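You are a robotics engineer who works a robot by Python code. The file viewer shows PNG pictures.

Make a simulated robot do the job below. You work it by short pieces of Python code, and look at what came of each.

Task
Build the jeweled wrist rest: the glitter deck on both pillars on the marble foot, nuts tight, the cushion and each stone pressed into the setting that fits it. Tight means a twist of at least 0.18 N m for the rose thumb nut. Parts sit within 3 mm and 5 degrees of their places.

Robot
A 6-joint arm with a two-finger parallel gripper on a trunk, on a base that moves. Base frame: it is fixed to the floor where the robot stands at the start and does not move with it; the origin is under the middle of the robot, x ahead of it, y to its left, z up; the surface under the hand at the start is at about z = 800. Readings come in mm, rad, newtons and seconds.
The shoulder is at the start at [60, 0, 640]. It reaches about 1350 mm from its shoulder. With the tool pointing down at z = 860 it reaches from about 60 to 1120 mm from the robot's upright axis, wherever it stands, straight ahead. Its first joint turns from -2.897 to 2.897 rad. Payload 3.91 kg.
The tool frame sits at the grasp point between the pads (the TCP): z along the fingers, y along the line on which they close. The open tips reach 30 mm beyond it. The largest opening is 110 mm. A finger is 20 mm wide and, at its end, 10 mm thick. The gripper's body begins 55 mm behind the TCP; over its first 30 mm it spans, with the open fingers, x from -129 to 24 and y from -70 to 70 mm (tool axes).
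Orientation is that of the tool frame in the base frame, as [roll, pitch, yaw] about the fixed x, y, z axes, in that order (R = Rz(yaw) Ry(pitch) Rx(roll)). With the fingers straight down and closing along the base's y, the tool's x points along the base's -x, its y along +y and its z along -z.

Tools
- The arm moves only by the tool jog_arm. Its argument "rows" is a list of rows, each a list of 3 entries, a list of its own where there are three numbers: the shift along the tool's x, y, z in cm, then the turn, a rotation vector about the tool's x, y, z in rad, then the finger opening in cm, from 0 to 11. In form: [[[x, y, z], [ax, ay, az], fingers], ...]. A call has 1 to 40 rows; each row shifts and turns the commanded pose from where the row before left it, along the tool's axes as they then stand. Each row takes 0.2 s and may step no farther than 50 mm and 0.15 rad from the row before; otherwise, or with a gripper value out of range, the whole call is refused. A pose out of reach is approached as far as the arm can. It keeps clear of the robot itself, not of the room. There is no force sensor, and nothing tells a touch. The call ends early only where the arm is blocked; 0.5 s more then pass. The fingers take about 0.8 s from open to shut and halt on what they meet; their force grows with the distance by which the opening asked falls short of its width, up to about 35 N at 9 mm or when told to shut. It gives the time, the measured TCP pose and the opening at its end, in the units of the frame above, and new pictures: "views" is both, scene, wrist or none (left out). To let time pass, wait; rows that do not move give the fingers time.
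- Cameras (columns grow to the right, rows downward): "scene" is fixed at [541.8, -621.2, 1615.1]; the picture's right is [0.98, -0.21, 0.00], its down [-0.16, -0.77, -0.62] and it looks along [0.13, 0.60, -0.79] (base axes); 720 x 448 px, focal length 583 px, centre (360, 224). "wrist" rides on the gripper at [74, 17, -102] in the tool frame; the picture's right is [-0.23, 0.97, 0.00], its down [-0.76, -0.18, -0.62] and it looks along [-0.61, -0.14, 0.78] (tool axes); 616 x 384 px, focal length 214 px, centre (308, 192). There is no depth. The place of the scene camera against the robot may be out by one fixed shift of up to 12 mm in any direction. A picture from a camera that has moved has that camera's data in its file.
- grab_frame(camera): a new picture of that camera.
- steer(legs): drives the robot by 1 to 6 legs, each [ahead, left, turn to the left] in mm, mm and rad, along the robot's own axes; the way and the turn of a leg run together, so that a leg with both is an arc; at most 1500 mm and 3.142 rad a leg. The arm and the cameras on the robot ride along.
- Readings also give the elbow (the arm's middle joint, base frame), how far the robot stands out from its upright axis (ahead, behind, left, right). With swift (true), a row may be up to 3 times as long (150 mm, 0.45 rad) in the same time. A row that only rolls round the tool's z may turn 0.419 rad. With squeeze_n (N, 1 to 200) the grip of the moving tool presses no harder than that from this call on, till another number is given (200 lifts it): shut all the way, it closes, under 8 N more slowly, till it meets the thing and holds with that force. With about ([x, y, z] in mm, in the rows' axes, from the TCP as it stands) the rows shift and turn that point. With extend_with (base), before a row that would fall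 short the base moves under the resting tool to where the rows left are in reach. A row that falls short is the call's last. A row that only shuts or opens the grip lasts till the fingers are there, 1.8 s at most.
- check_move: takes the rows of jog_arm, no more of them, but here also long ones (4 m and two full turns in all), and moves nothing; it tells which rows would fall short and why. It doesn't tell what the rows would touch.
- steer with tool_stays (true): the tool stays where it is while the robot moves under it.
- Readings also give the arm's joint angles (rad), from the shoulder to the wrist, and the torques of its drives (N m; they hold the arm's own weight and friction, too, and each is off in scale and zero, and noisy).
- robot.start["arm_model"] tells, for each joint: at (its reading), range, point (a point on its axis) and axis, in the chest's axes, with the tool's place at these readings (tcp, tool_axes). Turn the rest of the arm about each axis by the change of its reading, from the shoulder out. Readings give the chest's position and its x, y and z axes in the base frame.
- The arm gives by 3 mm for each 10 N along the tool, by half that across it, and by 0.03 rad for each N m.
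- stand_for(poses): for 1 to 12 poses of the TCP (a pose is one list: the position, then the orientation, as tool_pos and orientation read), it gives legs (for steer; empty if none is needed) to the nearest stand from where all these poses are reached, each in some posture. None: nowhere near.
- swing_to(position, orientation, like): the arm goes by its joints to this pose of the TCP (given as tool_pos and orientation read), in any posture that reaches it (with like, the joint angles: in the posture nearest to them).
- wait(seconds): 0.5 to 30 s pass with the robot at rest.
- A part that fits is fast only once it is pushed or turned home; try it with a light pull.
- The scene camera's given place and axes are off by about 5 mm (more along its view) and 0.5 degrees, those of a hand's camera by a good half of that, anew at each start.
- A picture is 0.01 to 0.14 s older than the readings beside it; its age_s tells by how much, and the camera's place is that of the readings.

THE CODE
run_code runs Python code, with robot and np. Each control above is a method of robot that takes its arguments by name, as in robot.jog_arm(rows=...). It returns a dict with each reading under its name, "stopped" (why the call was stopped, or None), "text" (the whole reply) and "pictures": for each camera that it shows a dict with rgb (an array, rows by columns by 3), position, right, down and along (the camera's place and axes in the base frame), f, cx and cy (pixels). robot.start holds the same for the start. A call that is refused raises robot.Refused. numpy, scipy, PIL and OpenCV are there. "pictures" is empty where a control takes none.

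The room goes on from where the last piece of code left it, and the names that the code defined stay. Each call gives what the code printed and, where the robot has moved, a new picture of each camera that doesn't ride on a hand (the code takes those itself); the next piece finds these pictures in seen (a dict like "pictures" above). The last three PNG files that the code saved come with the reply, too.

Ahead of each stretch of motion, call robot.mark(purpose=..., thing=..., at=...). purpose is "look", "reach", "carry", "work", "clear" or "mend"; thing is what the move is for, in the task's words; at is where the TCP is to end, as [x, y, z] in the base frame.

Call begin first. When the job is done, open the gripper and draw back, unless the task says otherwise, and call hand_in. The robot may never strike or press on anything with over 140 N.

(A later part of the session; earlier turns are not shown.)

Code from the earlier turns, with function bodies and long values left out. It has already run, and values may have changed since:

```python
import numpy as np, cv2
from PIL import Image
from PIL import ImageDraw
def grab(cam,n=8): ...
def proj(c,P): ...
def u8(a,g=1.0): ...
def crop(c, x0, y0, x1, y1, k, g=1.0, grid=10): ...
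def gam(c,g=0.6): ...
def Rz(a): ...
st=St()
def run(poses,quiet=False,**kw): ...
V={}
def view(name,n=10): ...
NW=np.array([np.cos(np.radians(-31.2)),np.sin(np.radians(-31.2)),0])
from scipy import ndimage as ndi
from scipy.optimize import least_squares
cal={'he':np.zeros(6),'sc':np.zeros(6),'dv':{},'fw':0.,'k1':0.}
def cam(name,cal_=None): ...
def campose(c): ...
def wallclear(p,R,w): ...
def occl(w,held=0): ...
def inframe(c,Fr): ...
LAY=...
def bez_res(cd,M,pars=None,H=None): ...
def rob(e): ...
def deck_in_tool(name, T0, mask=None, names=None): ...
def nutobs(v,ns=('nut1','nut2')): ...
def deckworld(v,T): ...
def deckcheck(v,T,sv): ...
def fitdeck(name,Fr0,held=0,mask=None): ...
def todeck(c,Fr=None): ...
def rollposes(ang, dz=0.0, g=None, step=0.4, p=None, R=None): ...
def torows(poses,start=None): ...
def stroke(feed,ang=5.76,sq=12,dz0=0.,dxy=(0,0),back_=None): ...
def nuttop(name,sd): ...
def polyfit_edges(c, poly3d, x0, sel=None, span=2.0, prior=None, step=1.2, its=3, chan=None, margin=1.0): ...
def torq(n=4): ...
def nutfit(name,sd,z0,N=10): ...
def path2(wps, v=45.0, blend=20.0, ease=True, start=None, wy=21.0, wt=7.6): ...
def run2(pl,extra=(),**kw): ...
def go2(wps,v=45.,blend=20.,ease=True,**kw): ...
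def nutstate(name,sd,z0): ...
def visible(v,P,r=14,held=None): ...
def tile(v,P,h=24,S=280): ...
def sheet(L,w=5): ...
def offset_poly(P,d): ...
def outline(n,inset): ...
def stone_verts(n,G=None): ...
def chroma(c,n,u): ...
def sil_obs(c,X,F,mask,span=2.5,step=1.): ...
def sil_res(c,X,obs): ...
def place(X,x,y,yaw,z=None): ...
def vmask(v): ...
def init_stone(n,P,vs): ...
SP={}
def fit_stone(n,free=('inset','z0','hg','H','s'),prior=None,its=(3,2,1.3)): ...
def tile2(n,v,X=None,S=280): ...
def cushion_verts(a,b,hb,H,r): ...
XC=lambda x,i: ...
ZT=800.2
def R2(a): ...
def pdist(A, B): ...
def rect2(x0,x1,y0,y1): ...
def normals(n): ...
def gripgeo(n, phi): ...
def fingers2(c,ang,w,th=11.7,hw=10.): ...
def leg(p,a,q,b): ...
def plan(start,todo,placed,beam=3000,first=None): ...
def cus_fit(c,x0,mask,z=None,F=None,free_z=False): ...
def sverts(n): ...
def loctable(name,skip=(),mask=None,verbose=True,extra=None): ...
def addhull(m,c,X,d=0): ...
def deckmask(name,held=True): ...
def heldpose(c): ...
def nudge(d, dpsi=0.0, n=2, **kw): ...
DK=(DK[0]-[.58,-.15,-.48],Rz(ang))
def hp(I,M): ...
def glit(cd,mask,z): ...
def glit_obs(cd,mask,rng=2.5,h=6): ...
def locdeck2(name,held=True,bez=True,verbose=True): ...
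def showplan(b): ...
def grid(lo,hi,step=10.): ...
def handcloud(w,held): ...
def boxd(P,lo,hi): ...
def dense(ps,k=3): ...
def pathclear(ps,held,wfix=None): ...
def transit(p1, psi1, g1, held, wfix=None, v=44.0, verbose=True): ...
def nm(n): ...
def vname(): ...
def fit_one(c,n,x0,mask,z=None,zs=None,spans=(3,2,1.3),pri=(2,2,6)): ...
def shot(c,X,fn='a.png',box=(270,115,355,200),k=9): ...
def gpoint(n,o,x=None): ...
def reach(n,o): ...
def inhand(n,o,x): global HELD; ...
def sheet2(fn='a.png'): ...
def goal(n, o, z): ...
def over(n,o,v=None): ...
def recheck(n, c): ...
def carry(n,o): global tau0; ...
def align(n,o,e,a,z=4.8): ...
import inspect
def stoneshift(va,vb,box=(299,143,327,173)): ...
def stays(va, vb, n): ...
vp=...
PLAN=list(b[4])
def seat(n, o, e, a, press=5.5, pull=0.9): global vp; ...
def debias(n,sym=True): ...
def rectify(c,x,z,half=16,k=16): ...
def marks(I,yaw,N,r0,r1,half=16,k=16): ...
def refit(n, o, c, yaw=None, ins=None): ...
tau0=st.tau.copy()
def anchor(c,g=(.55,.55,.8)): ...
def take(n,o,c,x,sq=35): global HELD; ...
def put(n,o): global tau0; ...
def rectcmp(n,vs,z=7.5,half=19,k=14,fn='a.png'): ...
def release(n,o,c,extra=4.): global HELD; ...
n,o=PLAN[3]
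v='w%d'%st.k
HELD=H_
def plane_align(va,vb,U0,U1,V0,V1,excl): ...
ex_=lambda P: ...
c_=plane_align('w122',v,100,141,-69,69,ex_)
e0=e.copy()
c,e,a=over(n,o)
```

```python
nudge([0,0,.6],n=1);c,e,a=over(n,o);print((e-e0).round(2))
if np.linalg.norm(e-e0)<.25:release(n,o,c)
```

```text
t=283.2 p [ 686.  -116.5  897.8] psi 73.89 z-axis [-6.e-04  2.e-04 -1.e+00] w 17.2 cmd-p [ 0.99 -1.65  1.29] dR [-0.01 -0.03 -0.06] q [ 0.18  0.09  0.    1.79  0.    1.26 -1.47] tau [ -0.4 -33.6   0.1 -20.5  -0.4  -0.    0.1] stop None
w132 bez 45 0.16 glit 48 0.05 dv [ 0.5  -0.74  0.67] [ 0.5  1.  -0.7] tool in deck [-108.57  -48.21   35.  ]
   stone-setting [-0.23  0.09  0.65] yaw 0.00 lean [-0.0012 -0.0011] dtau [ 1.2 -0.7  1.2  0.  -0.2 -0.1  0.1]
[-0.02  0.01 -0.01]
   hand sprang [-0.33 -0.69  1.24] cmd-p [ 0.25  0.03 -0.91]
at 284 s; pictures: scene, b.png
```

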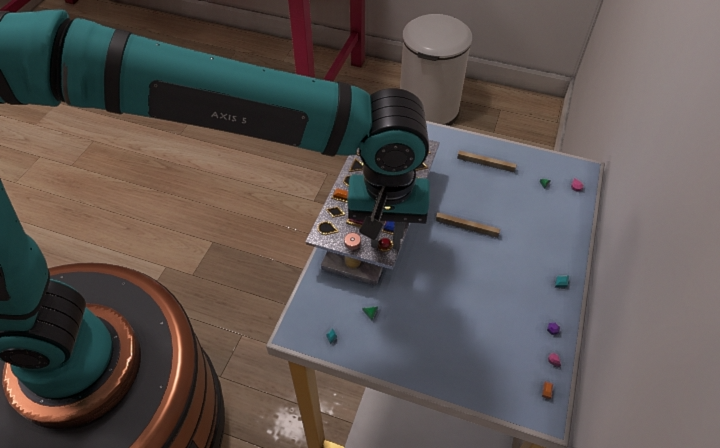

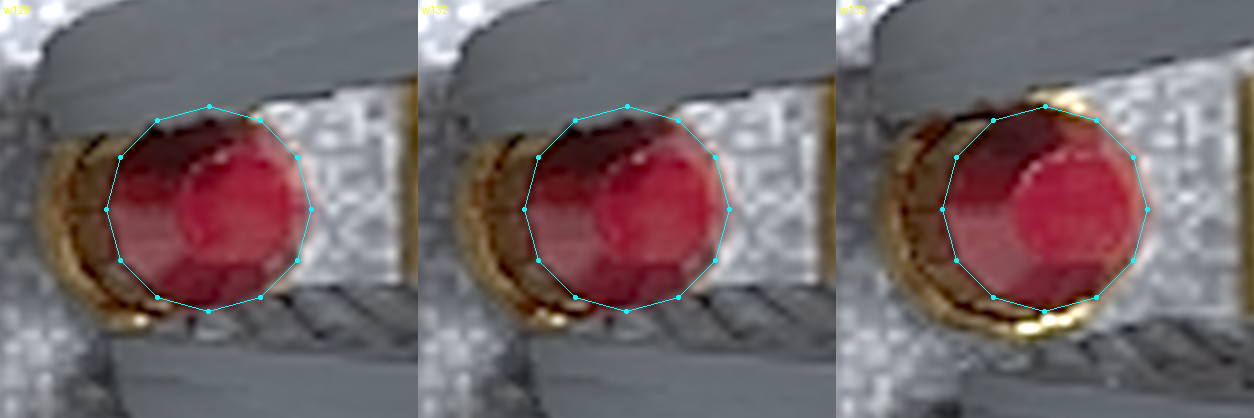

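```python
def reach(n,o):
    G=gpoint(n,o);robot.mark(purpose='reach',thing=nm(n),at=[float(a) for a in G])
    wall=o['off']>8;pl=transit(G+[0,0,22]-NW*(2 if wall else 0),o['psi'],o['wo']-(2 if wall else 0),False);run2(pl)
    v=vname();view(v);c=loctable(v,skip=(n,));x,X,sd=fit_one(c,n,SP[n],occl(st.w));print('was',SP[n].round(2),'tool',c['p'].round(2),'target',gpoint(n,o,x).round(2),'wall',wallclear(c['p'],c['R'],st.w))
    u=proj(c,X.mean(0));dx=int(np.clip(u[0]-312,-60,60));st.im=[shot(c,X,None,box=(225+dx,95,400+dx,200),k=5)];return c,x
print(NW)
n,o=PLAN[4];c,x=reach(n,o);sheet2()
Image.fromarray(u8(gam(c,.7)['rgb'])).resize((1232,768)).save('b.png')
```

```text
[ 0.85536426 -0.51802701  0.        ]
rows 10 {'cushion': np.float64(20.5), 'deck': np.float64(9.9), 'wall': 9, 'table': np.float64(31.2)} 924 0 1 0.35
t=286.6 p [ 853.4 -319.6  856.4] psi 76.58 z-axis [-0.0026  0.0047 -1.    ] w 96.2 cmd-p [1.71 0.96 0.1 ] dR [-0.27 -0.15  0.36] q [ 0.38  0.47  0.    1.34  0.    1.33 -1.72] tau [ -1.6 -55.3  -0.6 -20.   -0.3   0.1   0.1] stop None
w134 table [('triL', 90), ('hexS', 39), ('rectS', 94)] dv [-0.75  0.05 -0.24] [ 0.2  0.3 -0.4] p [ 852.87 -319.46  856.39] psi 76.66
dropS fit [ 893.8  -329.97   23.4     0.  ] n 64 med 0.16 sd [0.08 0.1  1.04 0.01]
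was [ 893.79 -329.22   22.34] tool [ 852.87 -319.46  856.39] target [ 856.82 -320.44  834.5 ] wall {'body': 11, 'box': 33, 'cam': 54, 'f1': 120, 'f2': 15, 'g1': 120, 'g2': 11, 'fl': 36, 'j5': 20}
at 287 s; pictures: scene, a.png, b.png
```

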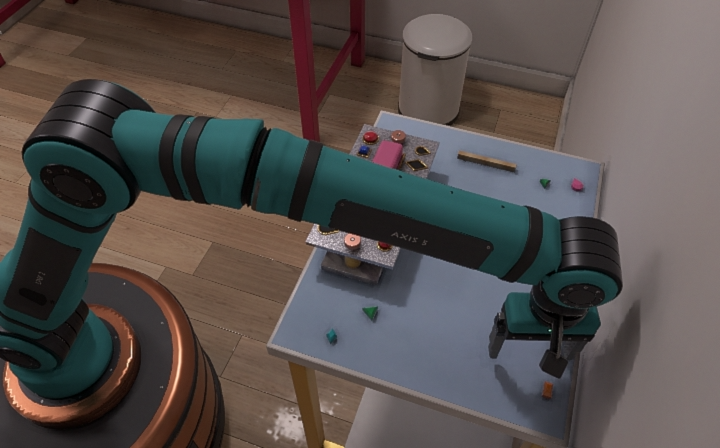

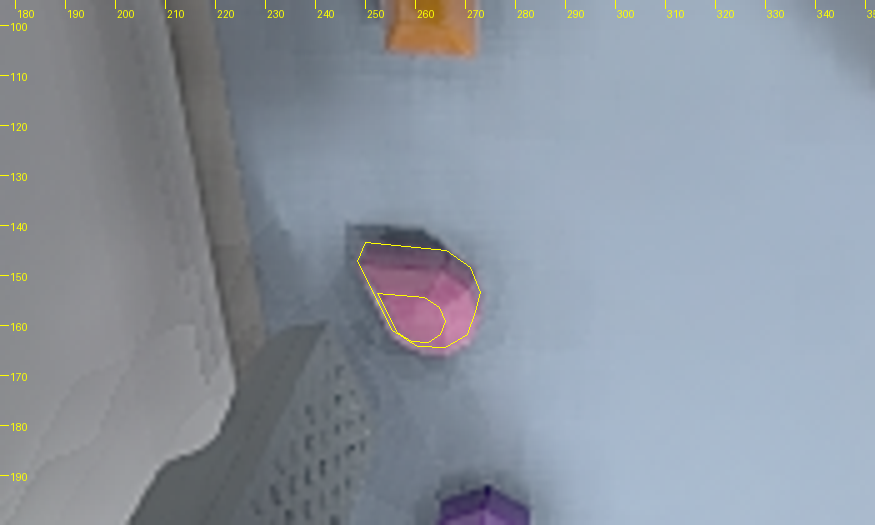

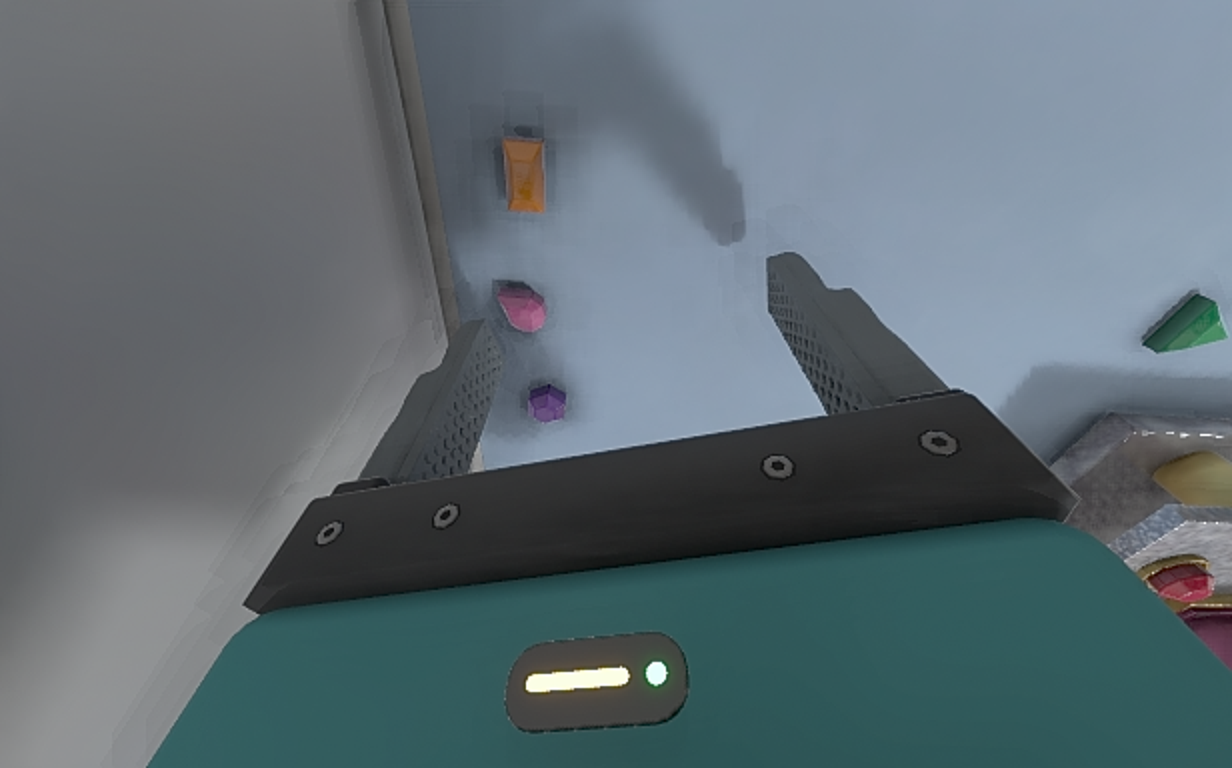

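```python
o['wo']=97.;st.im=[];c=take(n,o,c,x);X=refit(n,o,c);st.im=[st.im[-1],shot(c,X,None)];sheet2()
```

```text
w135 table [('dropS', 57), ('hexS', 35), ('rectS', 107)] dv [-0.24  0.1  -0.1 ] [ 0.2 -0.1 -0.1] p [ 856.63 -321.02  835.35] psi 76.79
   landed off [-0.18 -0.57  0.05]
t=288.8 p [ 856.5 -321.9  835.3] psi 76.70 z-axis [ 0.001   0.0018 -1.    ] w 14.0 cmd-p [ 0.32  1.46 -0.8 ] dR [-0.1   0.06  0.24] q [ 0.38  0.48  0.    1.36  0.    1.3  -1.72] tau [ -1.8 -55.3  -0.8 -21.   -0.1   0.    0.1] stop None
w136 table [('rectS', 107)] dv [-0.29 -0.3  -0.52] [ 0.   0.  -0.1] p [ 856.07 -321.34  834.83] psi 76.76
dropS fit [ 857.27 -320.44   15.52    0.  ] n 36 med 0.1 sd [0.17 0.14 1.08 0.01]
   expected [ 857.27 -321.4    22.16]
   in hand [-1.07 -0.95 34.63] expected [-0.14 -1.16 34.63] dyaw -6.63 width 14.0 of 14.4
dropS fit [ 855.23 -319.27   22.15    0.  ] n 27 med 0.31 sd [0.31 0.18 0.05 0.01]
[-1.75  1.31 34.63]
at 289 s; pictures: scene, a.png
```

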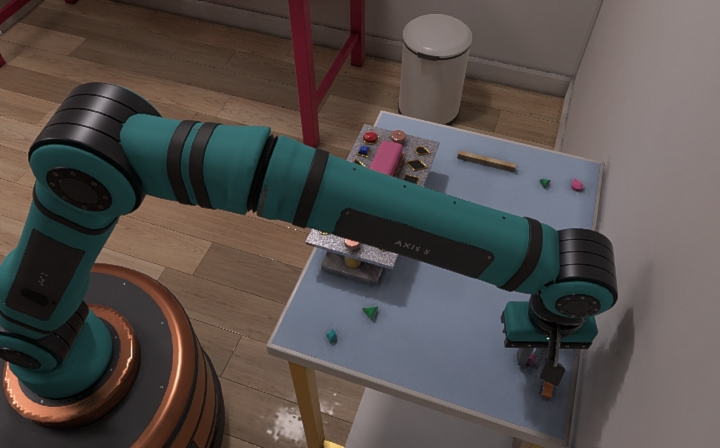

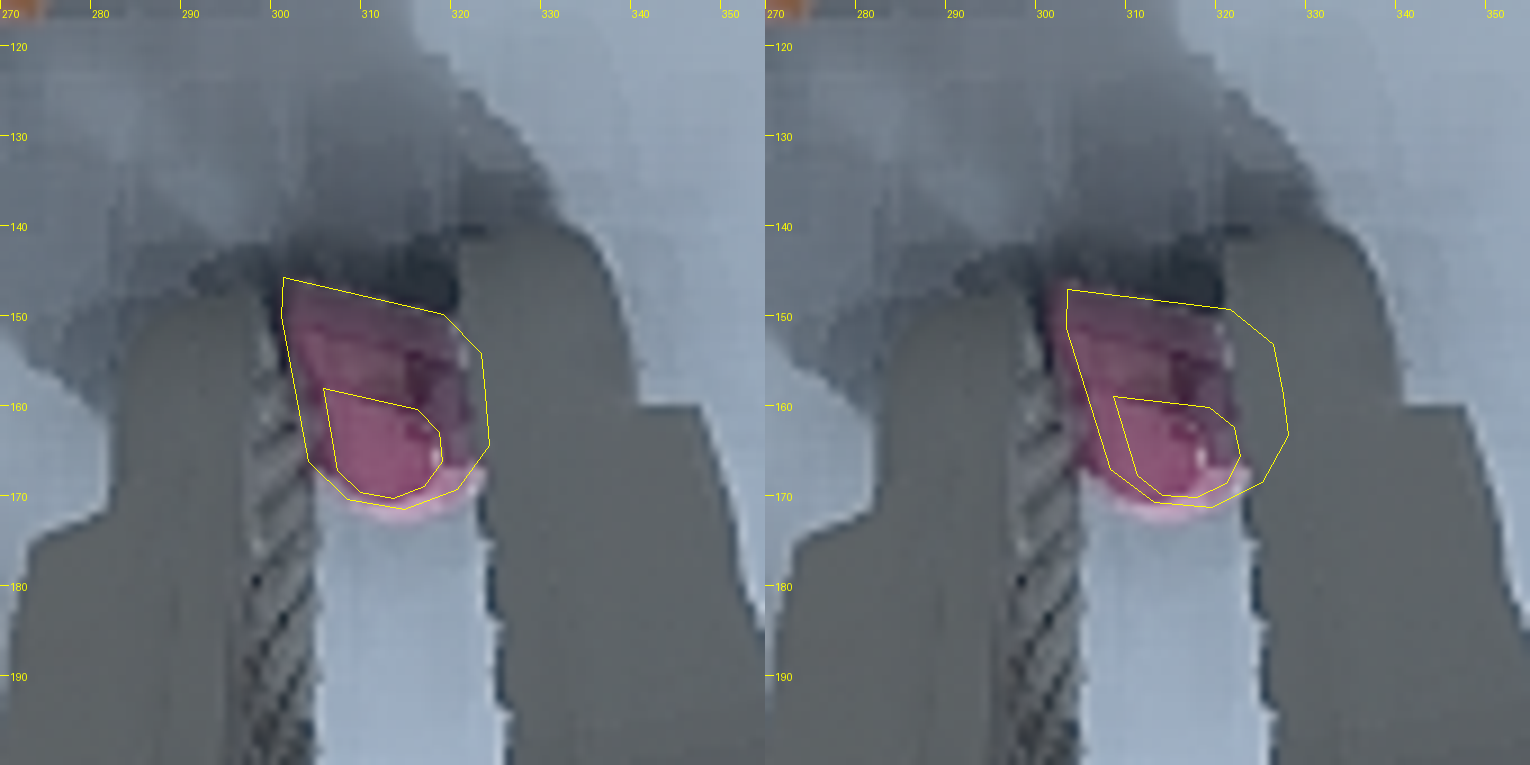

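```python
def rectshow(c,n,x,z=8.3,half=15,k=18,gm=.8,draw=True):
    I=rectify(c,x[:2],ZT+z,half,k);lo,hi=np.percentile(I,[.5,99]);im=Image.fromarray(u8(np.clip((I-lo)/(hi-lo),0,1)**gm*255));d=ImageDraw.Draw(im)
    P=np.array(sverts(n));m=len(P)//3;U=((P[m:2*m,:2]@R2(x[2]).T)*[1,-1]+half)*k
    if draw:
        for u in U:d.ellipse([u[0]-2,u[1]-2,u[0]+2,u[1]+2],fill='cyan')
    return im
c4,c5,c6=cam('w134'),cam('w135'),cam('w136')
x5,_,_=fit_one(c5,n,x[:3],occl(97))
st.im=[rectshow(c4,n,x),rectshow(c5,n,x5),rectshow(c6,n,(857.27,-320.44,15.52))]
d=ImageDraw.Draw(st.im[2])
for s_ in(-1,1):
    L=np.array([c6['p']+c6['R']@[t_,s_*7.3,27] for t_ in(-10,10)]);U=((L[:,:2]-[857.27,-320.44])*[1,-1]+15)*18;d.line([tuple(u) for u in U],fill='yellow')
sheet2();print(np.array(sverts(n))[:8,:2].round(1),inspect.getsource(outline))
st.im=[]
for vv in['w76','w124']:
    I=rectify(inframe(cam(vv),DK),LAY['dropS'],3.9,18,15);st.im.append(Image.fromarray(u8(I*1.3)))
I=rectify(inframe(cam('w76'),DK),LAY['dropL'],3.9,22,12);st.im.append(Image.fromarray(u8(I*1.3)))
sheet2('b.png')
```

```text
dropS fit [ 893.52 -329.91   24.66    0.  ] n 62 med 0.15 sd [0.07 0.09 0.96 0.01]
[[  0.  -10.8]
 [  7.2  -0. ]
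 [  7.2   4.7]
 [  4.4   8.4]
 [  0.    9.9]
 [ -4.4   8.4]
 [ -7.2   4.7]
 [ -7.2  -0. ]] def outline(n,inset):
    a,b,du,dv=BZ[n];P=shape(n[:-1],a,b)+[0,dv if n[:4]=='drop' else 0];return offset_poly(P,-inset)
at 289 s; pictures: a.png, b.png
```

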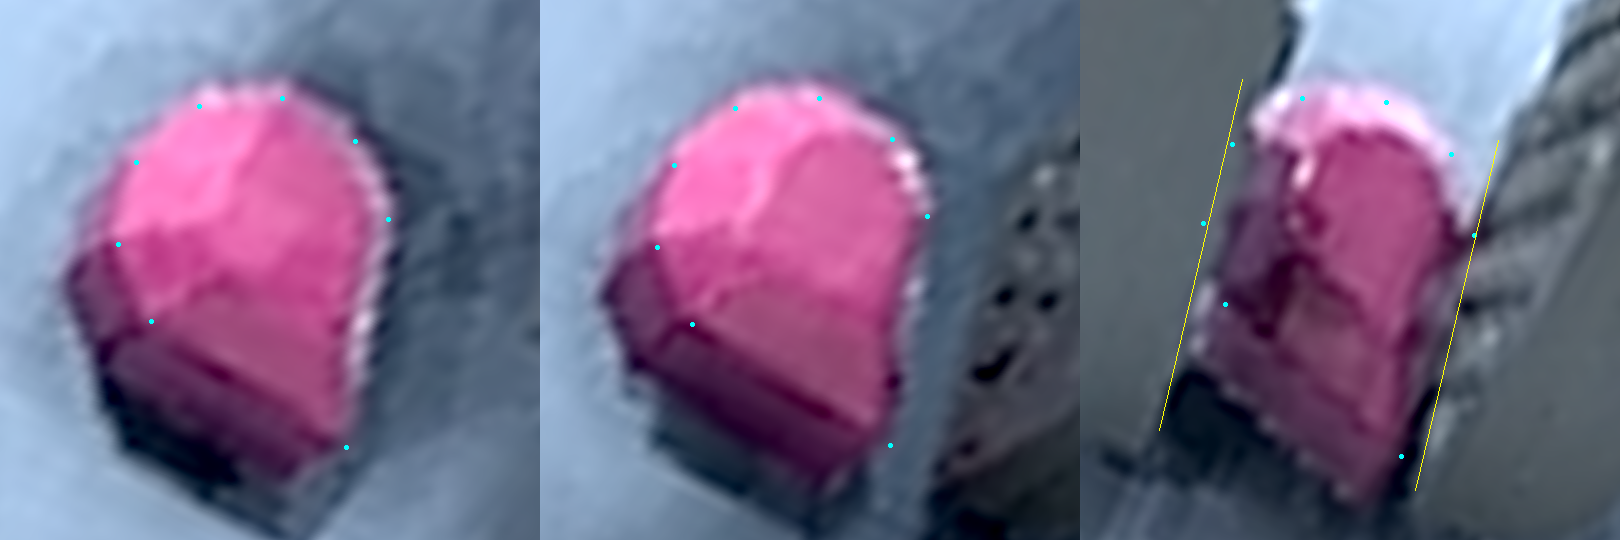

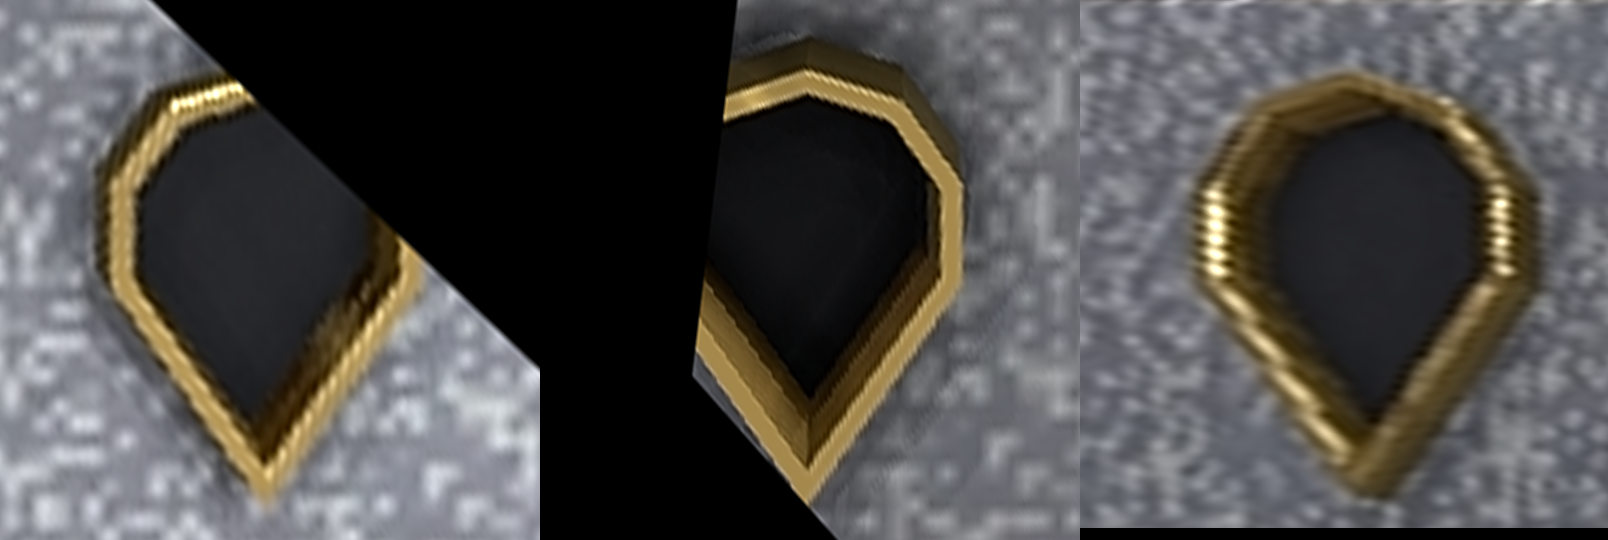

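```python
cg=grab('wrist',40);V['w136']['rgb']=cg['rgb'];c6=cam('w136')
def enh(c,x,z,half,k,ch):
    I=rectify(c,x[:2],ZT+z,half,k);g=ch(I);lo,hi=np.percentile(g[k*half//2:-k*half//2,k*half//2:-k*half//2],[1,90]);return Image.fromarray(u8(np.clip((g-lo)/(hi-lo),0,1)*255)).convert('RGB')
st.im=[enh(c6,(857.27,-320.44),8.3,15,20,f) for f in (lambda I:I[...,0],lambda I:I[...,1],lambda I:np.log(I[...,0]/I[...,1]))]
for im in st.im:
    d=ImageDraw.Draw(im)
    for t in range(0,600,100):d.line([(t,0),(t,8)],fill='yellow');d.line([(0,t),(8,t)],fill='yellow');d.text((t+2,8),str(t),fill='yellow');d.text((10,t),str(t),fill='yellow')
sheet2()
```

```text
at 289 s; pictures: a.png
```

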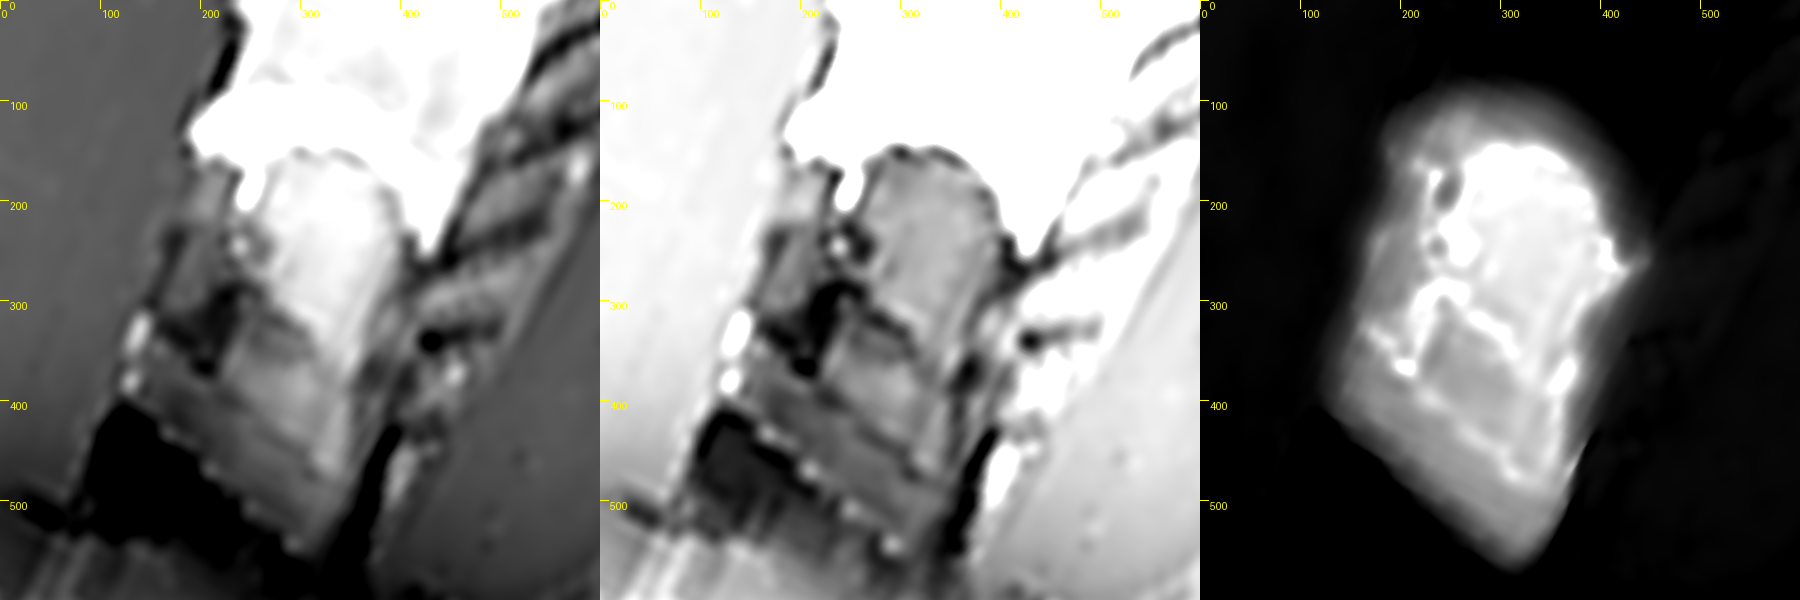

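```python
c=c6;HELD['o']=np.array([-1.07+.15,-1.05,34.8]);HELD['B']=c['R'].T@Rz(15.52);HELD['dyaw']=0.
def seat(n,o,e,a,press=5.5,pull=1.0):
    # in, press through the catch, ease off into a light pull
    global vp,e0
    robot.mark(purpose='work',thing=nm(n),at=[float(b) for b in st.cp+[0,0,-e[2]]])
    if np.hypot(*e[:2])>.4 or TWO:
        nudge([-e[0]*.8,-e[1]*.8,-e[2]-1.5],n=3);c,e,a=over(n,o)
        if e[2]>2.0:print('NOT IN');return c,e,a,False
        nudge([0,0,1.5-press],n=2)
    else: nudge([-e[0]*.8,-e[1]*.8,-e[2]-press],n=4)
    c,e0,a=over(n,o);vp='w%d'%st.k
    if e0[2]>0.95:print('NOT HOME');return c,e0,a,False
    d=st.tau-tau0;up=.5*(press+pull+e0[2])+.5*((d[1]+d[3])/2.45+.9);up=float(np.clip(up,5.6,8.3));print('   up',round(up,2))
    p0=st.cp.copy();run([(p0+[0,0,up*f],st.cR,0) for f in (.45,.8,.95,1)]);c,e,a=over(n,o)
    ok=np.linalg.norm(e-e0)<.25;print('HOLDS' if ok else 'MOVED',(e-e0).round(2));return c,e,a,ok
TWO=True;c,e,a,ok=put(n,o);sheet2()
```

```text
rows 13 {'cushion': np.float64(13.6), 'deck': np.float64(5.2), 'wall': 8, 'table': np.float64(13.3)} 924 0 1 0.35
t=292.5 p [800.3  68.9 905.7] psi 119.72 z-axis [ 1.9e-03 -1.0e-04 -1.0e+00] w 14.0 cmd-p [-2.5  -2.35  0.36] dR [0.   0.11 0.34] q [-0.09  0.26  0.    1.56  0.    1.32 -2.  ] tau [ -0.6 -42.8  -1.3 -21.2  -0.1   0.2   0.1] stop None
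w137 bez 83 0.61 glit 51 0.07 dv [-0.11  0.18  0.39] [-0.2  1.8  0.1] tool in deck [109.33 -49.08  42.52]
   stone-setting [ 2.72 -0.75  7.73] yaw -0.35 lean [0.0009 0.0006] dtau [0. 0. 0. 0. 0. 0. 0.]
dropS fit [ 0.06 -0.08 -1.11  0.  ] n 25 med 0.12 sd [0.14 0.18 1.03 0.01]
t=293.4 p [797.6  66.  902.3] psi 119.72 z-axis [ 1.9e-03 -1.0e-04 -1.0e+00] w 14.0 cmd-p [-1.44 -1.    0.83] dR [0.   0.11 0.34] q [-0.09  0.26  0.    1.57  0.    1.32 -2.  ] tau [ -0.8 -43.5  -1.9 -19.7  -0.2   0.    0.2] stop None
w138 bez 69 0.62 glit 50 0.07 dv [ 0.45 -0.21  0.49] [-0.   2.  -0.4] tool in deck [105.93 -49.2   39.67]
   stone-setting [-0.69 -0.89  4.87] yaw -0.34 lean [0.0011 0.0013] dtau [-0.3 -0.7 -0.6  1.6 -0.1 -0.2  0.1]
t=294.3 p [797.4  66.3 898.1] psi 119.73 z-axis [ 3.6e-03  9.0e-04 -1.0e+00] w 14.0 cmd-p [-1.56 -0.46 -1.33] dR [-0.05  0.21  0.34] q [-0.09  0.26  0.    1.57  0.    1.31 -2.  ] tau [ -2.2 -41.   -1.2 -19.   -0.1   0.1   0.1] stop None
w139 bez 67 0.66 glit 44 0.07 dv [ 1.14 -0.3   0.25] [-0.8  1.5 -0.1] tool in deck [106.4  -49.01  34.91]
   stone-setting [-0.18 -0.71  0.11] yaw -0.39 lean [-0.0001  0.0016] dtau [-1.3  2.5  0.7  0.7  0.1  0.1 -0.1]
t=294.9 p [797.2  66.3 898. ] psi 119.61 z-axis [ 8.6e-03  3.0e-04 -1.0e+00] w 14.0 cmd-p [-1.36 -0.46 -5.23] dR [-0.02  0.49  0.45] q [-0.09  0.26  0.    1.58  0.    1.3  -2.  ] tau [ -4.  -36.   -1.6 -13.    0.2   1.    0.1] stop None
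w140 bez 67 0.66 glit 44 0.07 dv [0.59 0.17 0.14] [-0.9  2.2 -0.7] tool in deck [106.26 -48.84  34.92]
   stone-setting [-0.23 -0.71  0.12] yaw -0.47 lean [-0.0028  0.0062] dtau [-3.1  7.6  0.3  6.6  0.4  1.  -0.1]
   up 6.66
t=295.8 p [797.3  66.3 898. ] psi 119.55 z-axis [ 5.e-03  5.e-04 -1.e+00] w 14.0 cmd-p [-1.46 -0.46  1.43] dR [-0.03  0.29  0.51] q [-0.09  0.26  0.    1.57 -0.    1.3  -2.  ] tau [ -3.7 -45.3  -0.9 -19.5   0.2   1.    0.2] stop None
w141 bez 68 0.66 glit 42 0.07 dv [ 1.09 -0.59  0.62] [-0.6  1.5  0. ] tool in deck [106.36 -48.9   34.84]
   stone-setting [-0.24 -0.69  0.04] yaw -0.47 lean [0.0006 0.0039] dtau [-2.8 -1.8  1.   0.2  0.4  1.  -0. ]
HOLDS [-0.01  0.02 -0.09]
at 296 s; pictures: scene, a.png
```

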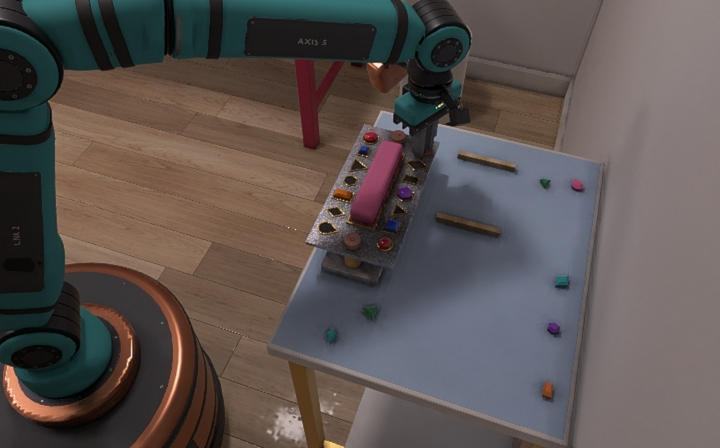

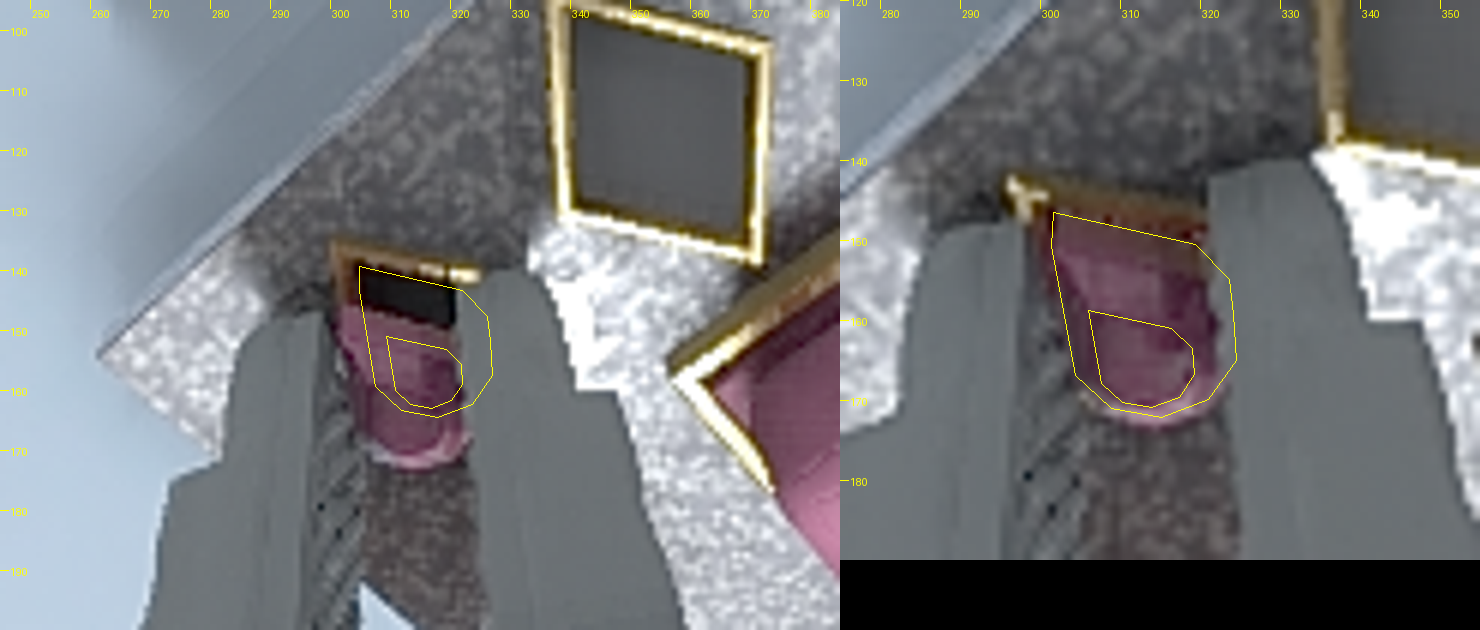

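```python
release(n,o,c)
n,o=PLAN[5];print(n,o['phi'],o['gc'],o['psi'],o['pl']);c,x=reach(n,o);sheet2()
```

```text
hand sprang [0.56 0.96 1.38] cmd-p [-1.8  -1.14 -0.55]
triS 90.0 [-1.67357777e-16 -2.73315992e+00] 94.20711512690048 58.91229922289969
rows 10 {'cushion': np.float64(21.1), 'deck': np.float64(11.1), 'wall': 31, 'table': np.float64(30.3)} 924 0 1 0.35
t=299.2 p [ 1.0198e+03 -5.0000e-01  8.5450e+02] psi 94.17 z-axis [ 1.6e-03  1.0e-04 -1.0e+00] w 26.0 cmd-p [0.03 0.15 2.  ] dR [-0.01  0.09  0.04] q [ 0.    0.67  0.    1.    0.    1.46 -1.64] tau [ -0.6 -65.7  -1.5 -21.2  -0.2  -0.    0. ] stop None
w143 table [('dropL', 82)] dv [-0.05  0.1  -0.11] [0. 0. 0.] p [ 1.02001e+03 -4.80000e-01  8.56070e+02] psi 94.16
triS fit [ 1.01765e+03 -3.20000e-01  9.55000e+01  0.00000e+00] n 75 med 0.13 sd [0.06 0.07 0.6  0.01]
was [ 1.0171e+03 -5.5000e-01  9.4210e+01] tool [ 1.02001e+03 -4.80000e-01  8.56070e+02] target [ 1.02037e+03 -6.00000e-02  8.34500e+02] wall {'body': 35, 'box': 80, 'cam': 47, 'f1': 104, 'f2': 72, 'g1': 104, 'g2': 68, 'fl': 58, 'j5': 31}
at 299 s; pictures: scene, b.png, a.png
```

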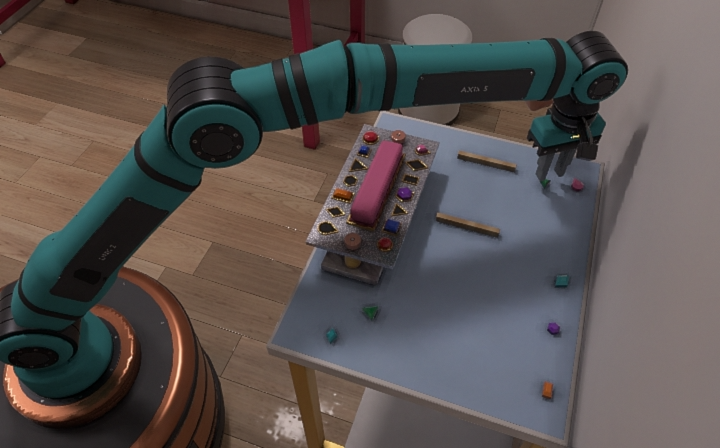

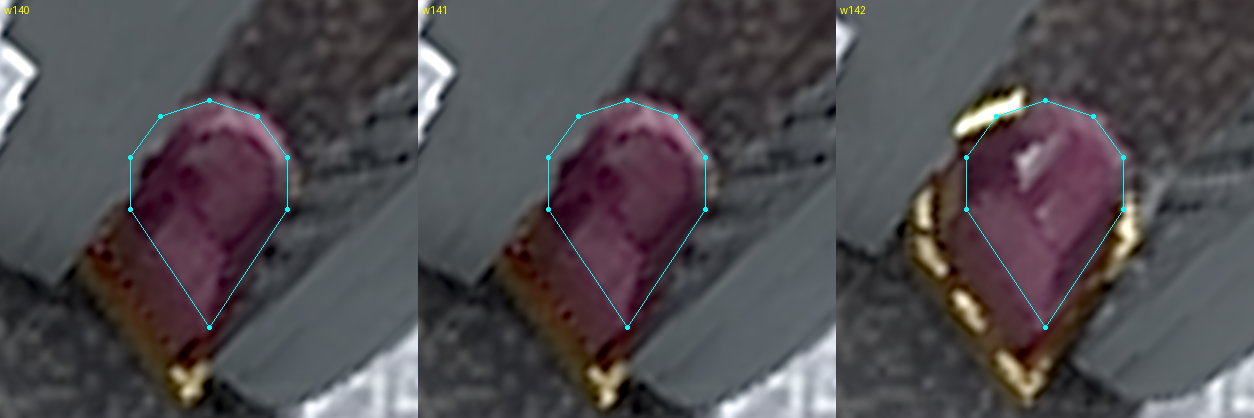

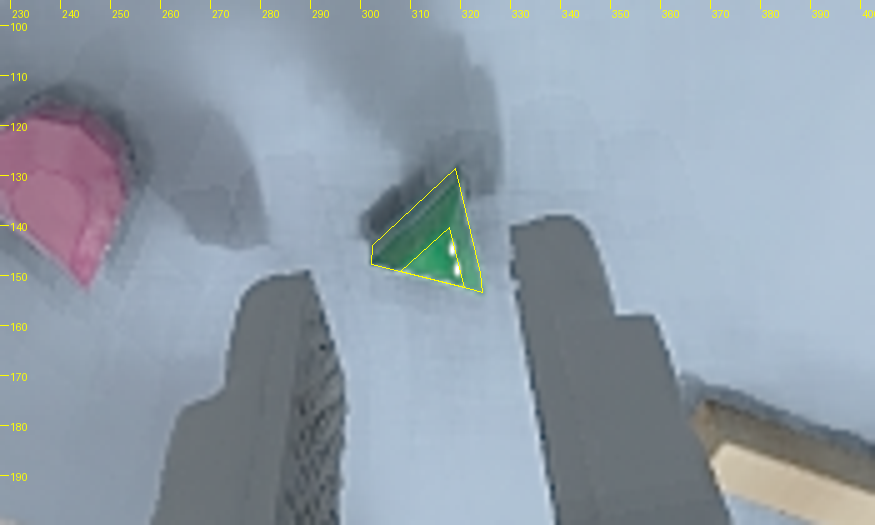

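```python
np.set_printoptions(suppress=True)
st.im=[];c=take(n,o,c,x);y=c['p']+c['R']@HELD['o'];yw=np.degrees(np.arctan2(*(c['R']@HELD['B'])[[1,0],0]));st.im.append(rectshow(c,n,(y[0],y[1],yw)));sheet2()
```

```text
w144 table [('dropL', 88)] dv [0.17 0.24 0.01] [ 0. -0.  0.] p [1021.2    -0.19  834.94] psi 95.08
   landed off [ 0.83 -0.13 -0.36]
t=301.4 p [1021.3   -0.6  833.5] psi 95.03 z-axis [-0.0008  0.0019 -1.    ] w 15.1 cmd-p [-0.93  0.54  1.  ] dR [-0.11 -0.04  0.47] q [ 0.    0.68  0.    1.03  0.    1.43 -1.66] tau [ -0.4 -66.3  -0.3 -20.1  -0.2   0.2   0. ] stop None
w145 table [('dropL', 91)] dv [0.23 0.36 0.08] [ 0.  -0.   0.1] p [1021.12   -0.09  834.48] psi 95.11
triS fit [1019.     -0.64   95.56   -0.  ] n 50 med 0.09 sd [0.1  0.06 0.62 0.01]
   expected [1018.37   -0.24   95.11]
   in hand [ 0.48  2.14 34.28] expected [ 0.03  2.73 34.28] dyaw 0.45 width 15.1 of 16.4
at 301 s; pictures: scene, a.png
```

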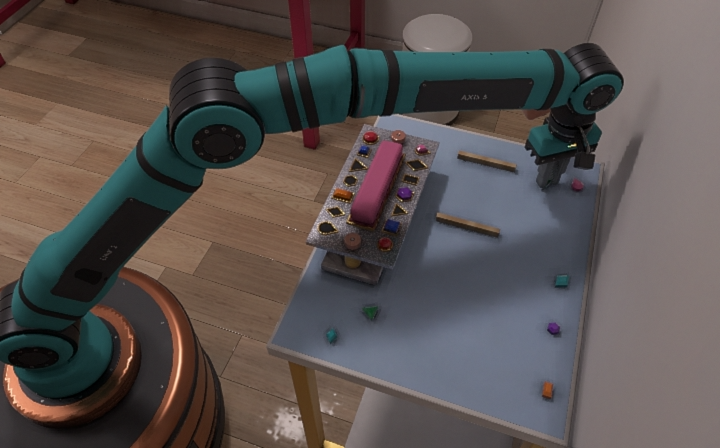

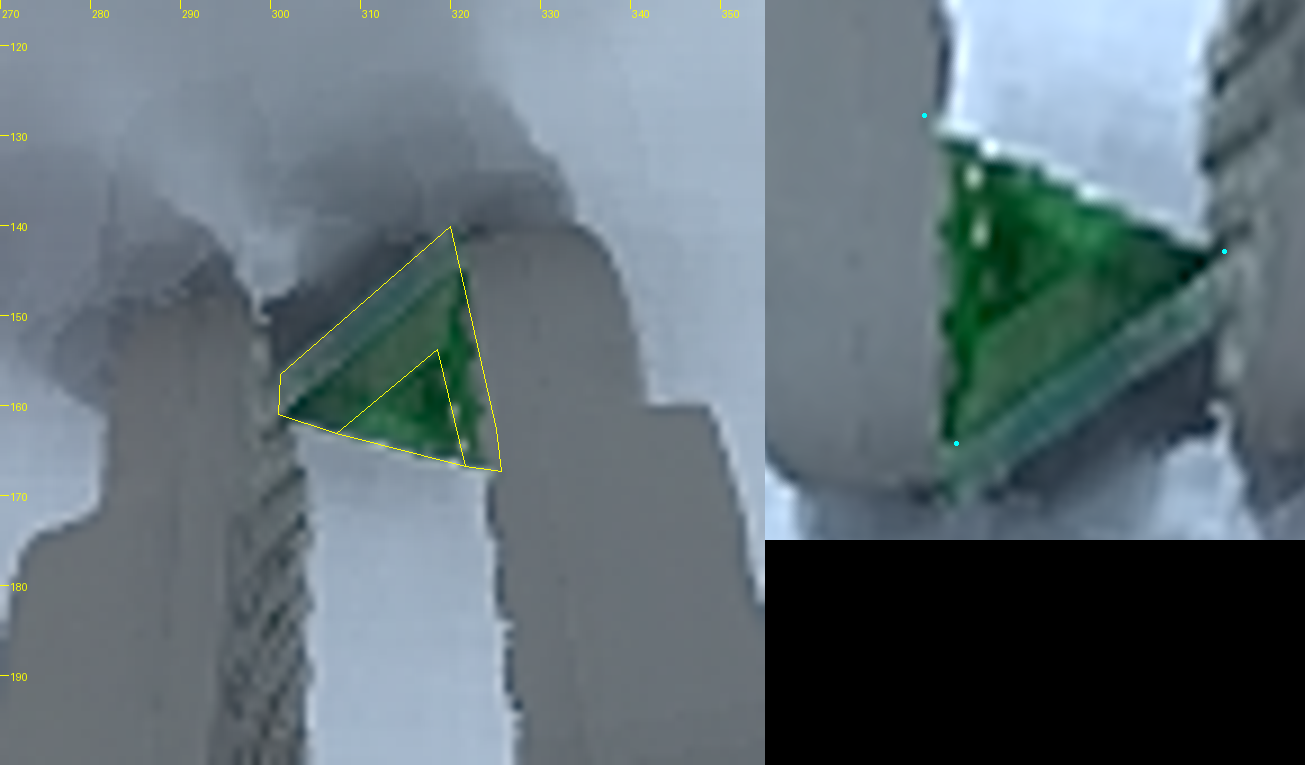

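```python
def hshift(va,vb,n,box=(305,150,321,168)):
    A,B=[np.ascontiguousarray(V[v]['rgb'].astype(np.float32).mean(2)[box[1]:box[3],box[0]:box[2]]) for v in(va,vb)]
    W=np.eye(2,3,dtype=np.float32)
    try:cc_,W=cv2.findTransformECC(A,B,W,cv2.MOTION_TRANSLATION,(3,100,1e-5),None,1)
    except Exception:return None
    return W[:,2].round(2),round(cc_,3)
for nn,a_,b_ in [('rectL','w110','w111'),('sqS','w118','w119'),('roundS','w127','w129'),('dropS','w138','w140'),('roundL','w100','w102')]:print(nn,hshift(a_,b_,nn))
for v_ in ['w66','w98','w106','w107','w115','w116','w123','w124','w135','w136','w144','w145']:print(v_,V[v_]['p'][2],campose(V[v_])[0][2].round(2),cam(v_)['p'][2].round(2))
st.im=[crop(gam(cam(v_),.6),285,125,340,185,8,1.1) for v_ in ['w107','w110','w111']];sheet2()
```

```text
rectL (array([-0.06,  0.08], dtype=float32), 0.993)
sqS (array([ 0.12, -0.19], dtype=float32), 0.963)
roundS (array([0.03, 0.01], dtype=float32), 0.986)
dropS (array([-0.18, -0.01], dtype=float32), 0.844)
roundL (array([ 0.02, -0.02], dtype=float32), 0.997)
w66 834.8 835.67 835.59
w98 835.9 835.64 835.77
w106 833.8 834.48 833.94
w107 834.1 836.04 835.14
w115 832.8 834.54 834.03
w116 834.2 835.55 835.37
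w123 834.3 835.21 834.79
w124 833.9 834.69 834.58
w135 835.3 835.6 835.35
w136 835.3 835.4 834.83
w144 834.7 835.15 834.94
w145 833.5 835.31 834.48
at 301 s; pictures: a.png
```

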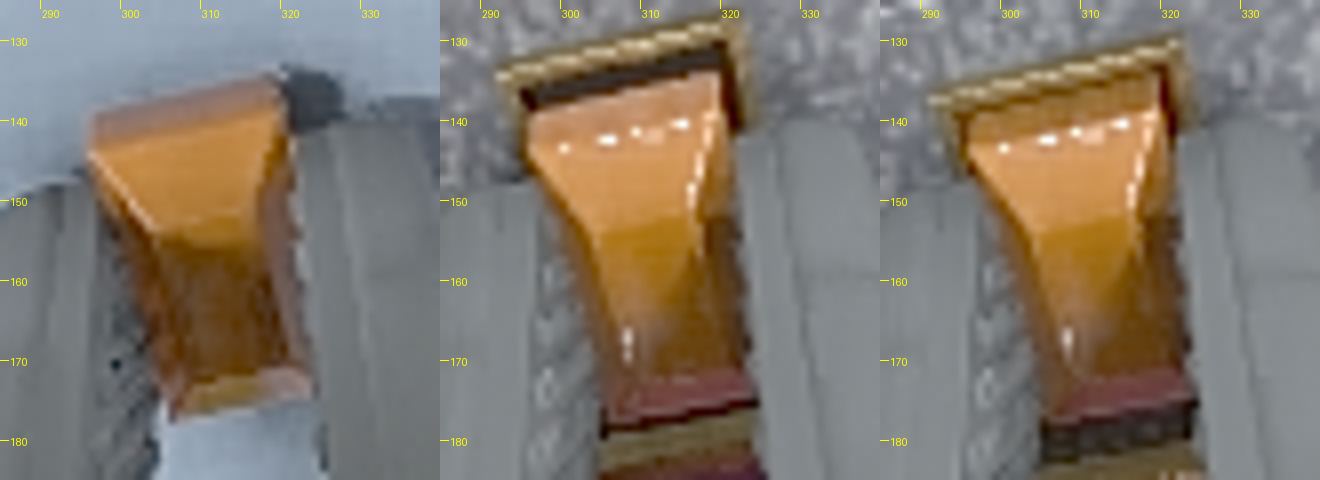

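```python
robot.mark(purpose='mend',thing=nm(n),at=[float(b) for b in st.cp+[0,0,1.2]])
p=st.cp+[0,0,1.2];run([(st.cp,st.cR,st.w+4),(p,st.cR,st.w+4),(p,st.cR,0)],squeeze_n=35)
cp_=st.cp.copy();st.im=[];c=inhand(n,o,np.array([1019.,-.64,95.5]));st.cp=(cp_+c['p'])/2;print(campose(V['w%d'%st.k])[0]);sheet2();ZGRIP=834.9
```

```text
t=302.5 p [1021.8    0.3  835.1] psi 95.03 z-axis [-0.0028  0.0018 -1.    ] w 15.1 cmd-p [-1.05 -0.38  0.59] dR [-0.1  -0.16  0.47] q [ 0.    0.68  0.    1.03  0.    1.44 -1.66] tau [ -1.3 -66.7  -1.5 -20.5  -0.4   0.    0.2] stop None
w146 table [('dropL', 91)] dv [ 0.25  0.01 -0.11] [-0. -0. -0.] p [1021.66   -0.44  835.91] psi 95.09
triS fit [1019.47   -0.46   94.99    0.  ] n 48 med 0.11 sd [0.1  0.06 0.68 0.01]
   expected [1018.85   -0.63   95.09]
   in hand [-0.06  2.08 35.71] expected [ 0.06  2.72 35.71] dyaw -0.09 width 15.1 of 16.4
[1021.02123299   -1.19099713  836.9275693 ]
at 302 s; pictures: scene, a.png
```

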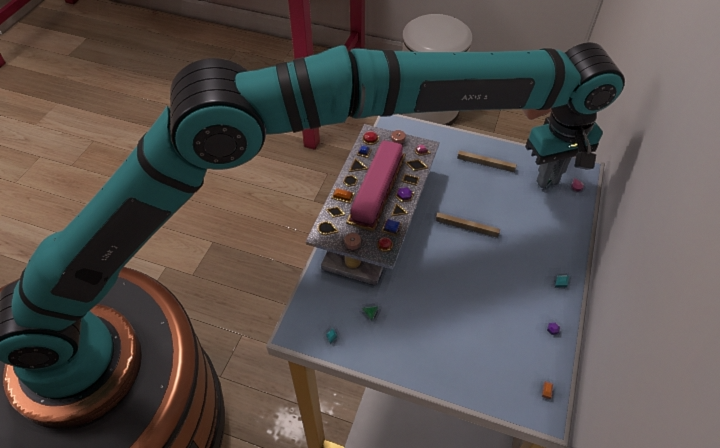

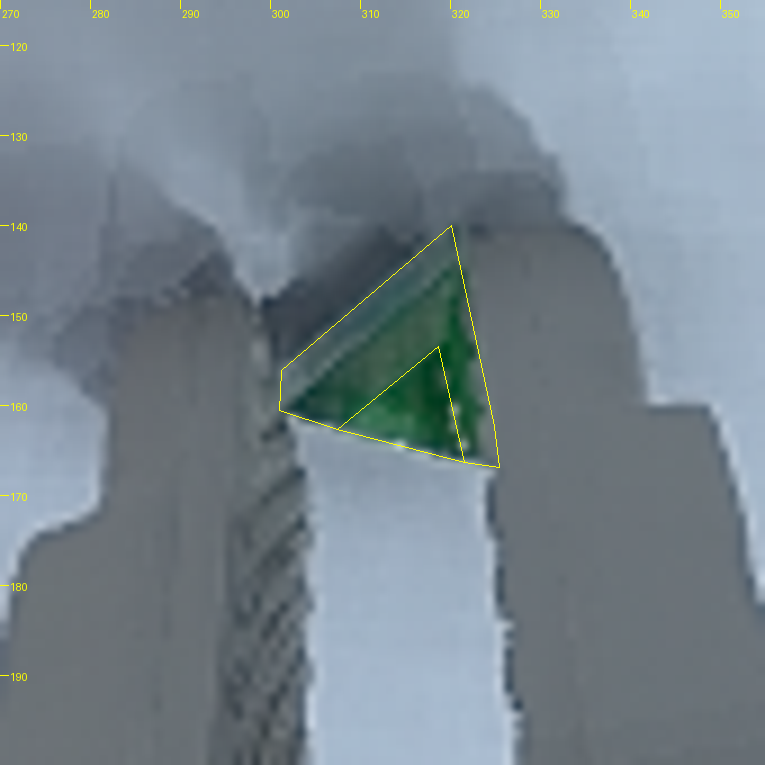

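```python
HELD['o']=np.array([.3,2.3,35.3]);c,e,a,ok=put(n,o);sheet2()
```

```text
rows 11 {'cushion': np.float64(15.1), 'deck': np.float64(12.6), 'wall': 30, 'table': np.float64(15.6)} 934 0 1 0.35
t=305.1 p [725.8 -54.8 905.7] psi 58.93 z-axis [-0.0021 -0.0023 -1.    ] w 15.1 cmd-p [ 0.03 -1.47  0.86] dR [ 0.13 -0.12 -0.02] q [ 0.08  0.14  0.    1.72  0.    1.29 -1.11] tau [ -1.2 -36.   -1.6 -20.8  -0.3  -0.1   0. ] stop None
w147 bez 62 0.14 glit 66 0.04 dv [ 0.8  -0.75 -0.43] [ 1.4  0.2 -0.4] tool in deck [-35.43 -50.59  42.39]
   stone-setting [ 0.28 -0.25  7.09] yaw -0.05 lean [0.0029 0.0017] dtau [0. 0. 0. 0. 0. 0. 0.]
triS fit [ 0.04  0.09  1.21 -0.  ] n 39 med 0.09 sd [0.07 0.12 0.79 0.01]
t=305.9 p [724.5 -55.7 904.1] psi 58.93 z-axis [-0.0021 -0.0023 -1.    ] w 15.1 cmd-p [ 1.05 -0.66  0.17] dR [ 0.13 -0.12 -0.02] q [ 0.08  0.13  0.    1.72  0.    1.28 -1.11] tau [ -1.6 -35.9  -0.4 -21.5  -0.2  -0.   -0. ] stop None
w148 bez 60 0.14 glit 66 0.04 dv [ 0.69 -0.62  0.08] [ 1.5  0.1 -0.5] tool in deck [-35.64 -49.89  40.93]
   stone-setting [0.07 0.45 5.63] yaw -0.04 lean [0.0029 0.0015] dtau [-0.4  0.1  1.1 -0.8  0.2  0.1 -0. ]
t=306.8 p [725.1 -53.9 899. ] psi 58.93 z-axis [-0.     -0.0012 -1.    ] w 15.1 cmd-p [ 0.73 -2.69 -1.86] dR [ 0.07 -0.   -0.02] q [ 0.08  0.14  0.    1.73  0.    1.27 -1.11] tau [ -0.9 -33.2  -0.9 -17.1  -0.1   0.6   0.1] stop None
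w149 bez 49 0.18 glit 67 0.04 dv [ 0.4  -1.35  0.22] [ 1.2  0.2 -1. ] tool in deck [-35.78 -49.98  36.02]
   stone-setting [-0.04  0.28  0.72] yaw -0.05 lean [0.002  0.0039] dtau [ 0.7  2.7 -0.4  4.4  0.1  0.6  0.1]
t=307.4 p [725.2 -56.8 897.8] psi 58.88 z-axis [ 0.0053 -0.002  -1.    ] w 15.1 cmd-p [ 0.63  0.21 -4.66] dR [0.12 0.3  0.04] q [ 0.08  0.14  0.    1.73 -0.    1.27 -1.11] tau [ -1.1 -25.8  -0.9 -11.7   0.2   0.5   0.2] stop None
w150 bez 47 0.19 glit 66 0.04 dv [ 0.7  -0.21  0.01] [0.9 0.2 0.6] tool in deck [-35.76 -50.58  35.46]
   stone-setting [ 0.04 -0.43  0.15] yaw -0.04 lean [0.0006 0.007 ] dtau [ 0.6 10.1 -0.5  9.8  0.3  0.5  0.2]
   up 7.85
t=308.3 p [725.2 -56.8 897.9] psi 58.88 z-axis [ 0.0036 -0.001  -1.    ] w 15.1 cmd-p [0.63 0.21 3.08] dR [0.06 0.21 0.04] q [ 0.08  0.13  0.    1.73 -0.    1.27 -1.11] tau [ -0.6 -39.6  -0.5 -21.7  -0.1   0.6   0.1] stop None
w151 bez 47 0.16 glit 66 0.04 dv [ 0.71 -0.21 -0.03] [0.6 0.  0.7] tool in deck [-35.74 -50.61  35.46]
   stone-setting [ 0.04 -0.42  0.15] yaw -0.04 lean [0.001  0.0061] dtau [ 1.  -3.8 -0.1 -0.1  0.1  0.6  0.1]
HOLDS [-0.    0.01 -0.  ]
at 308 s; pictures: scene, a.png
```

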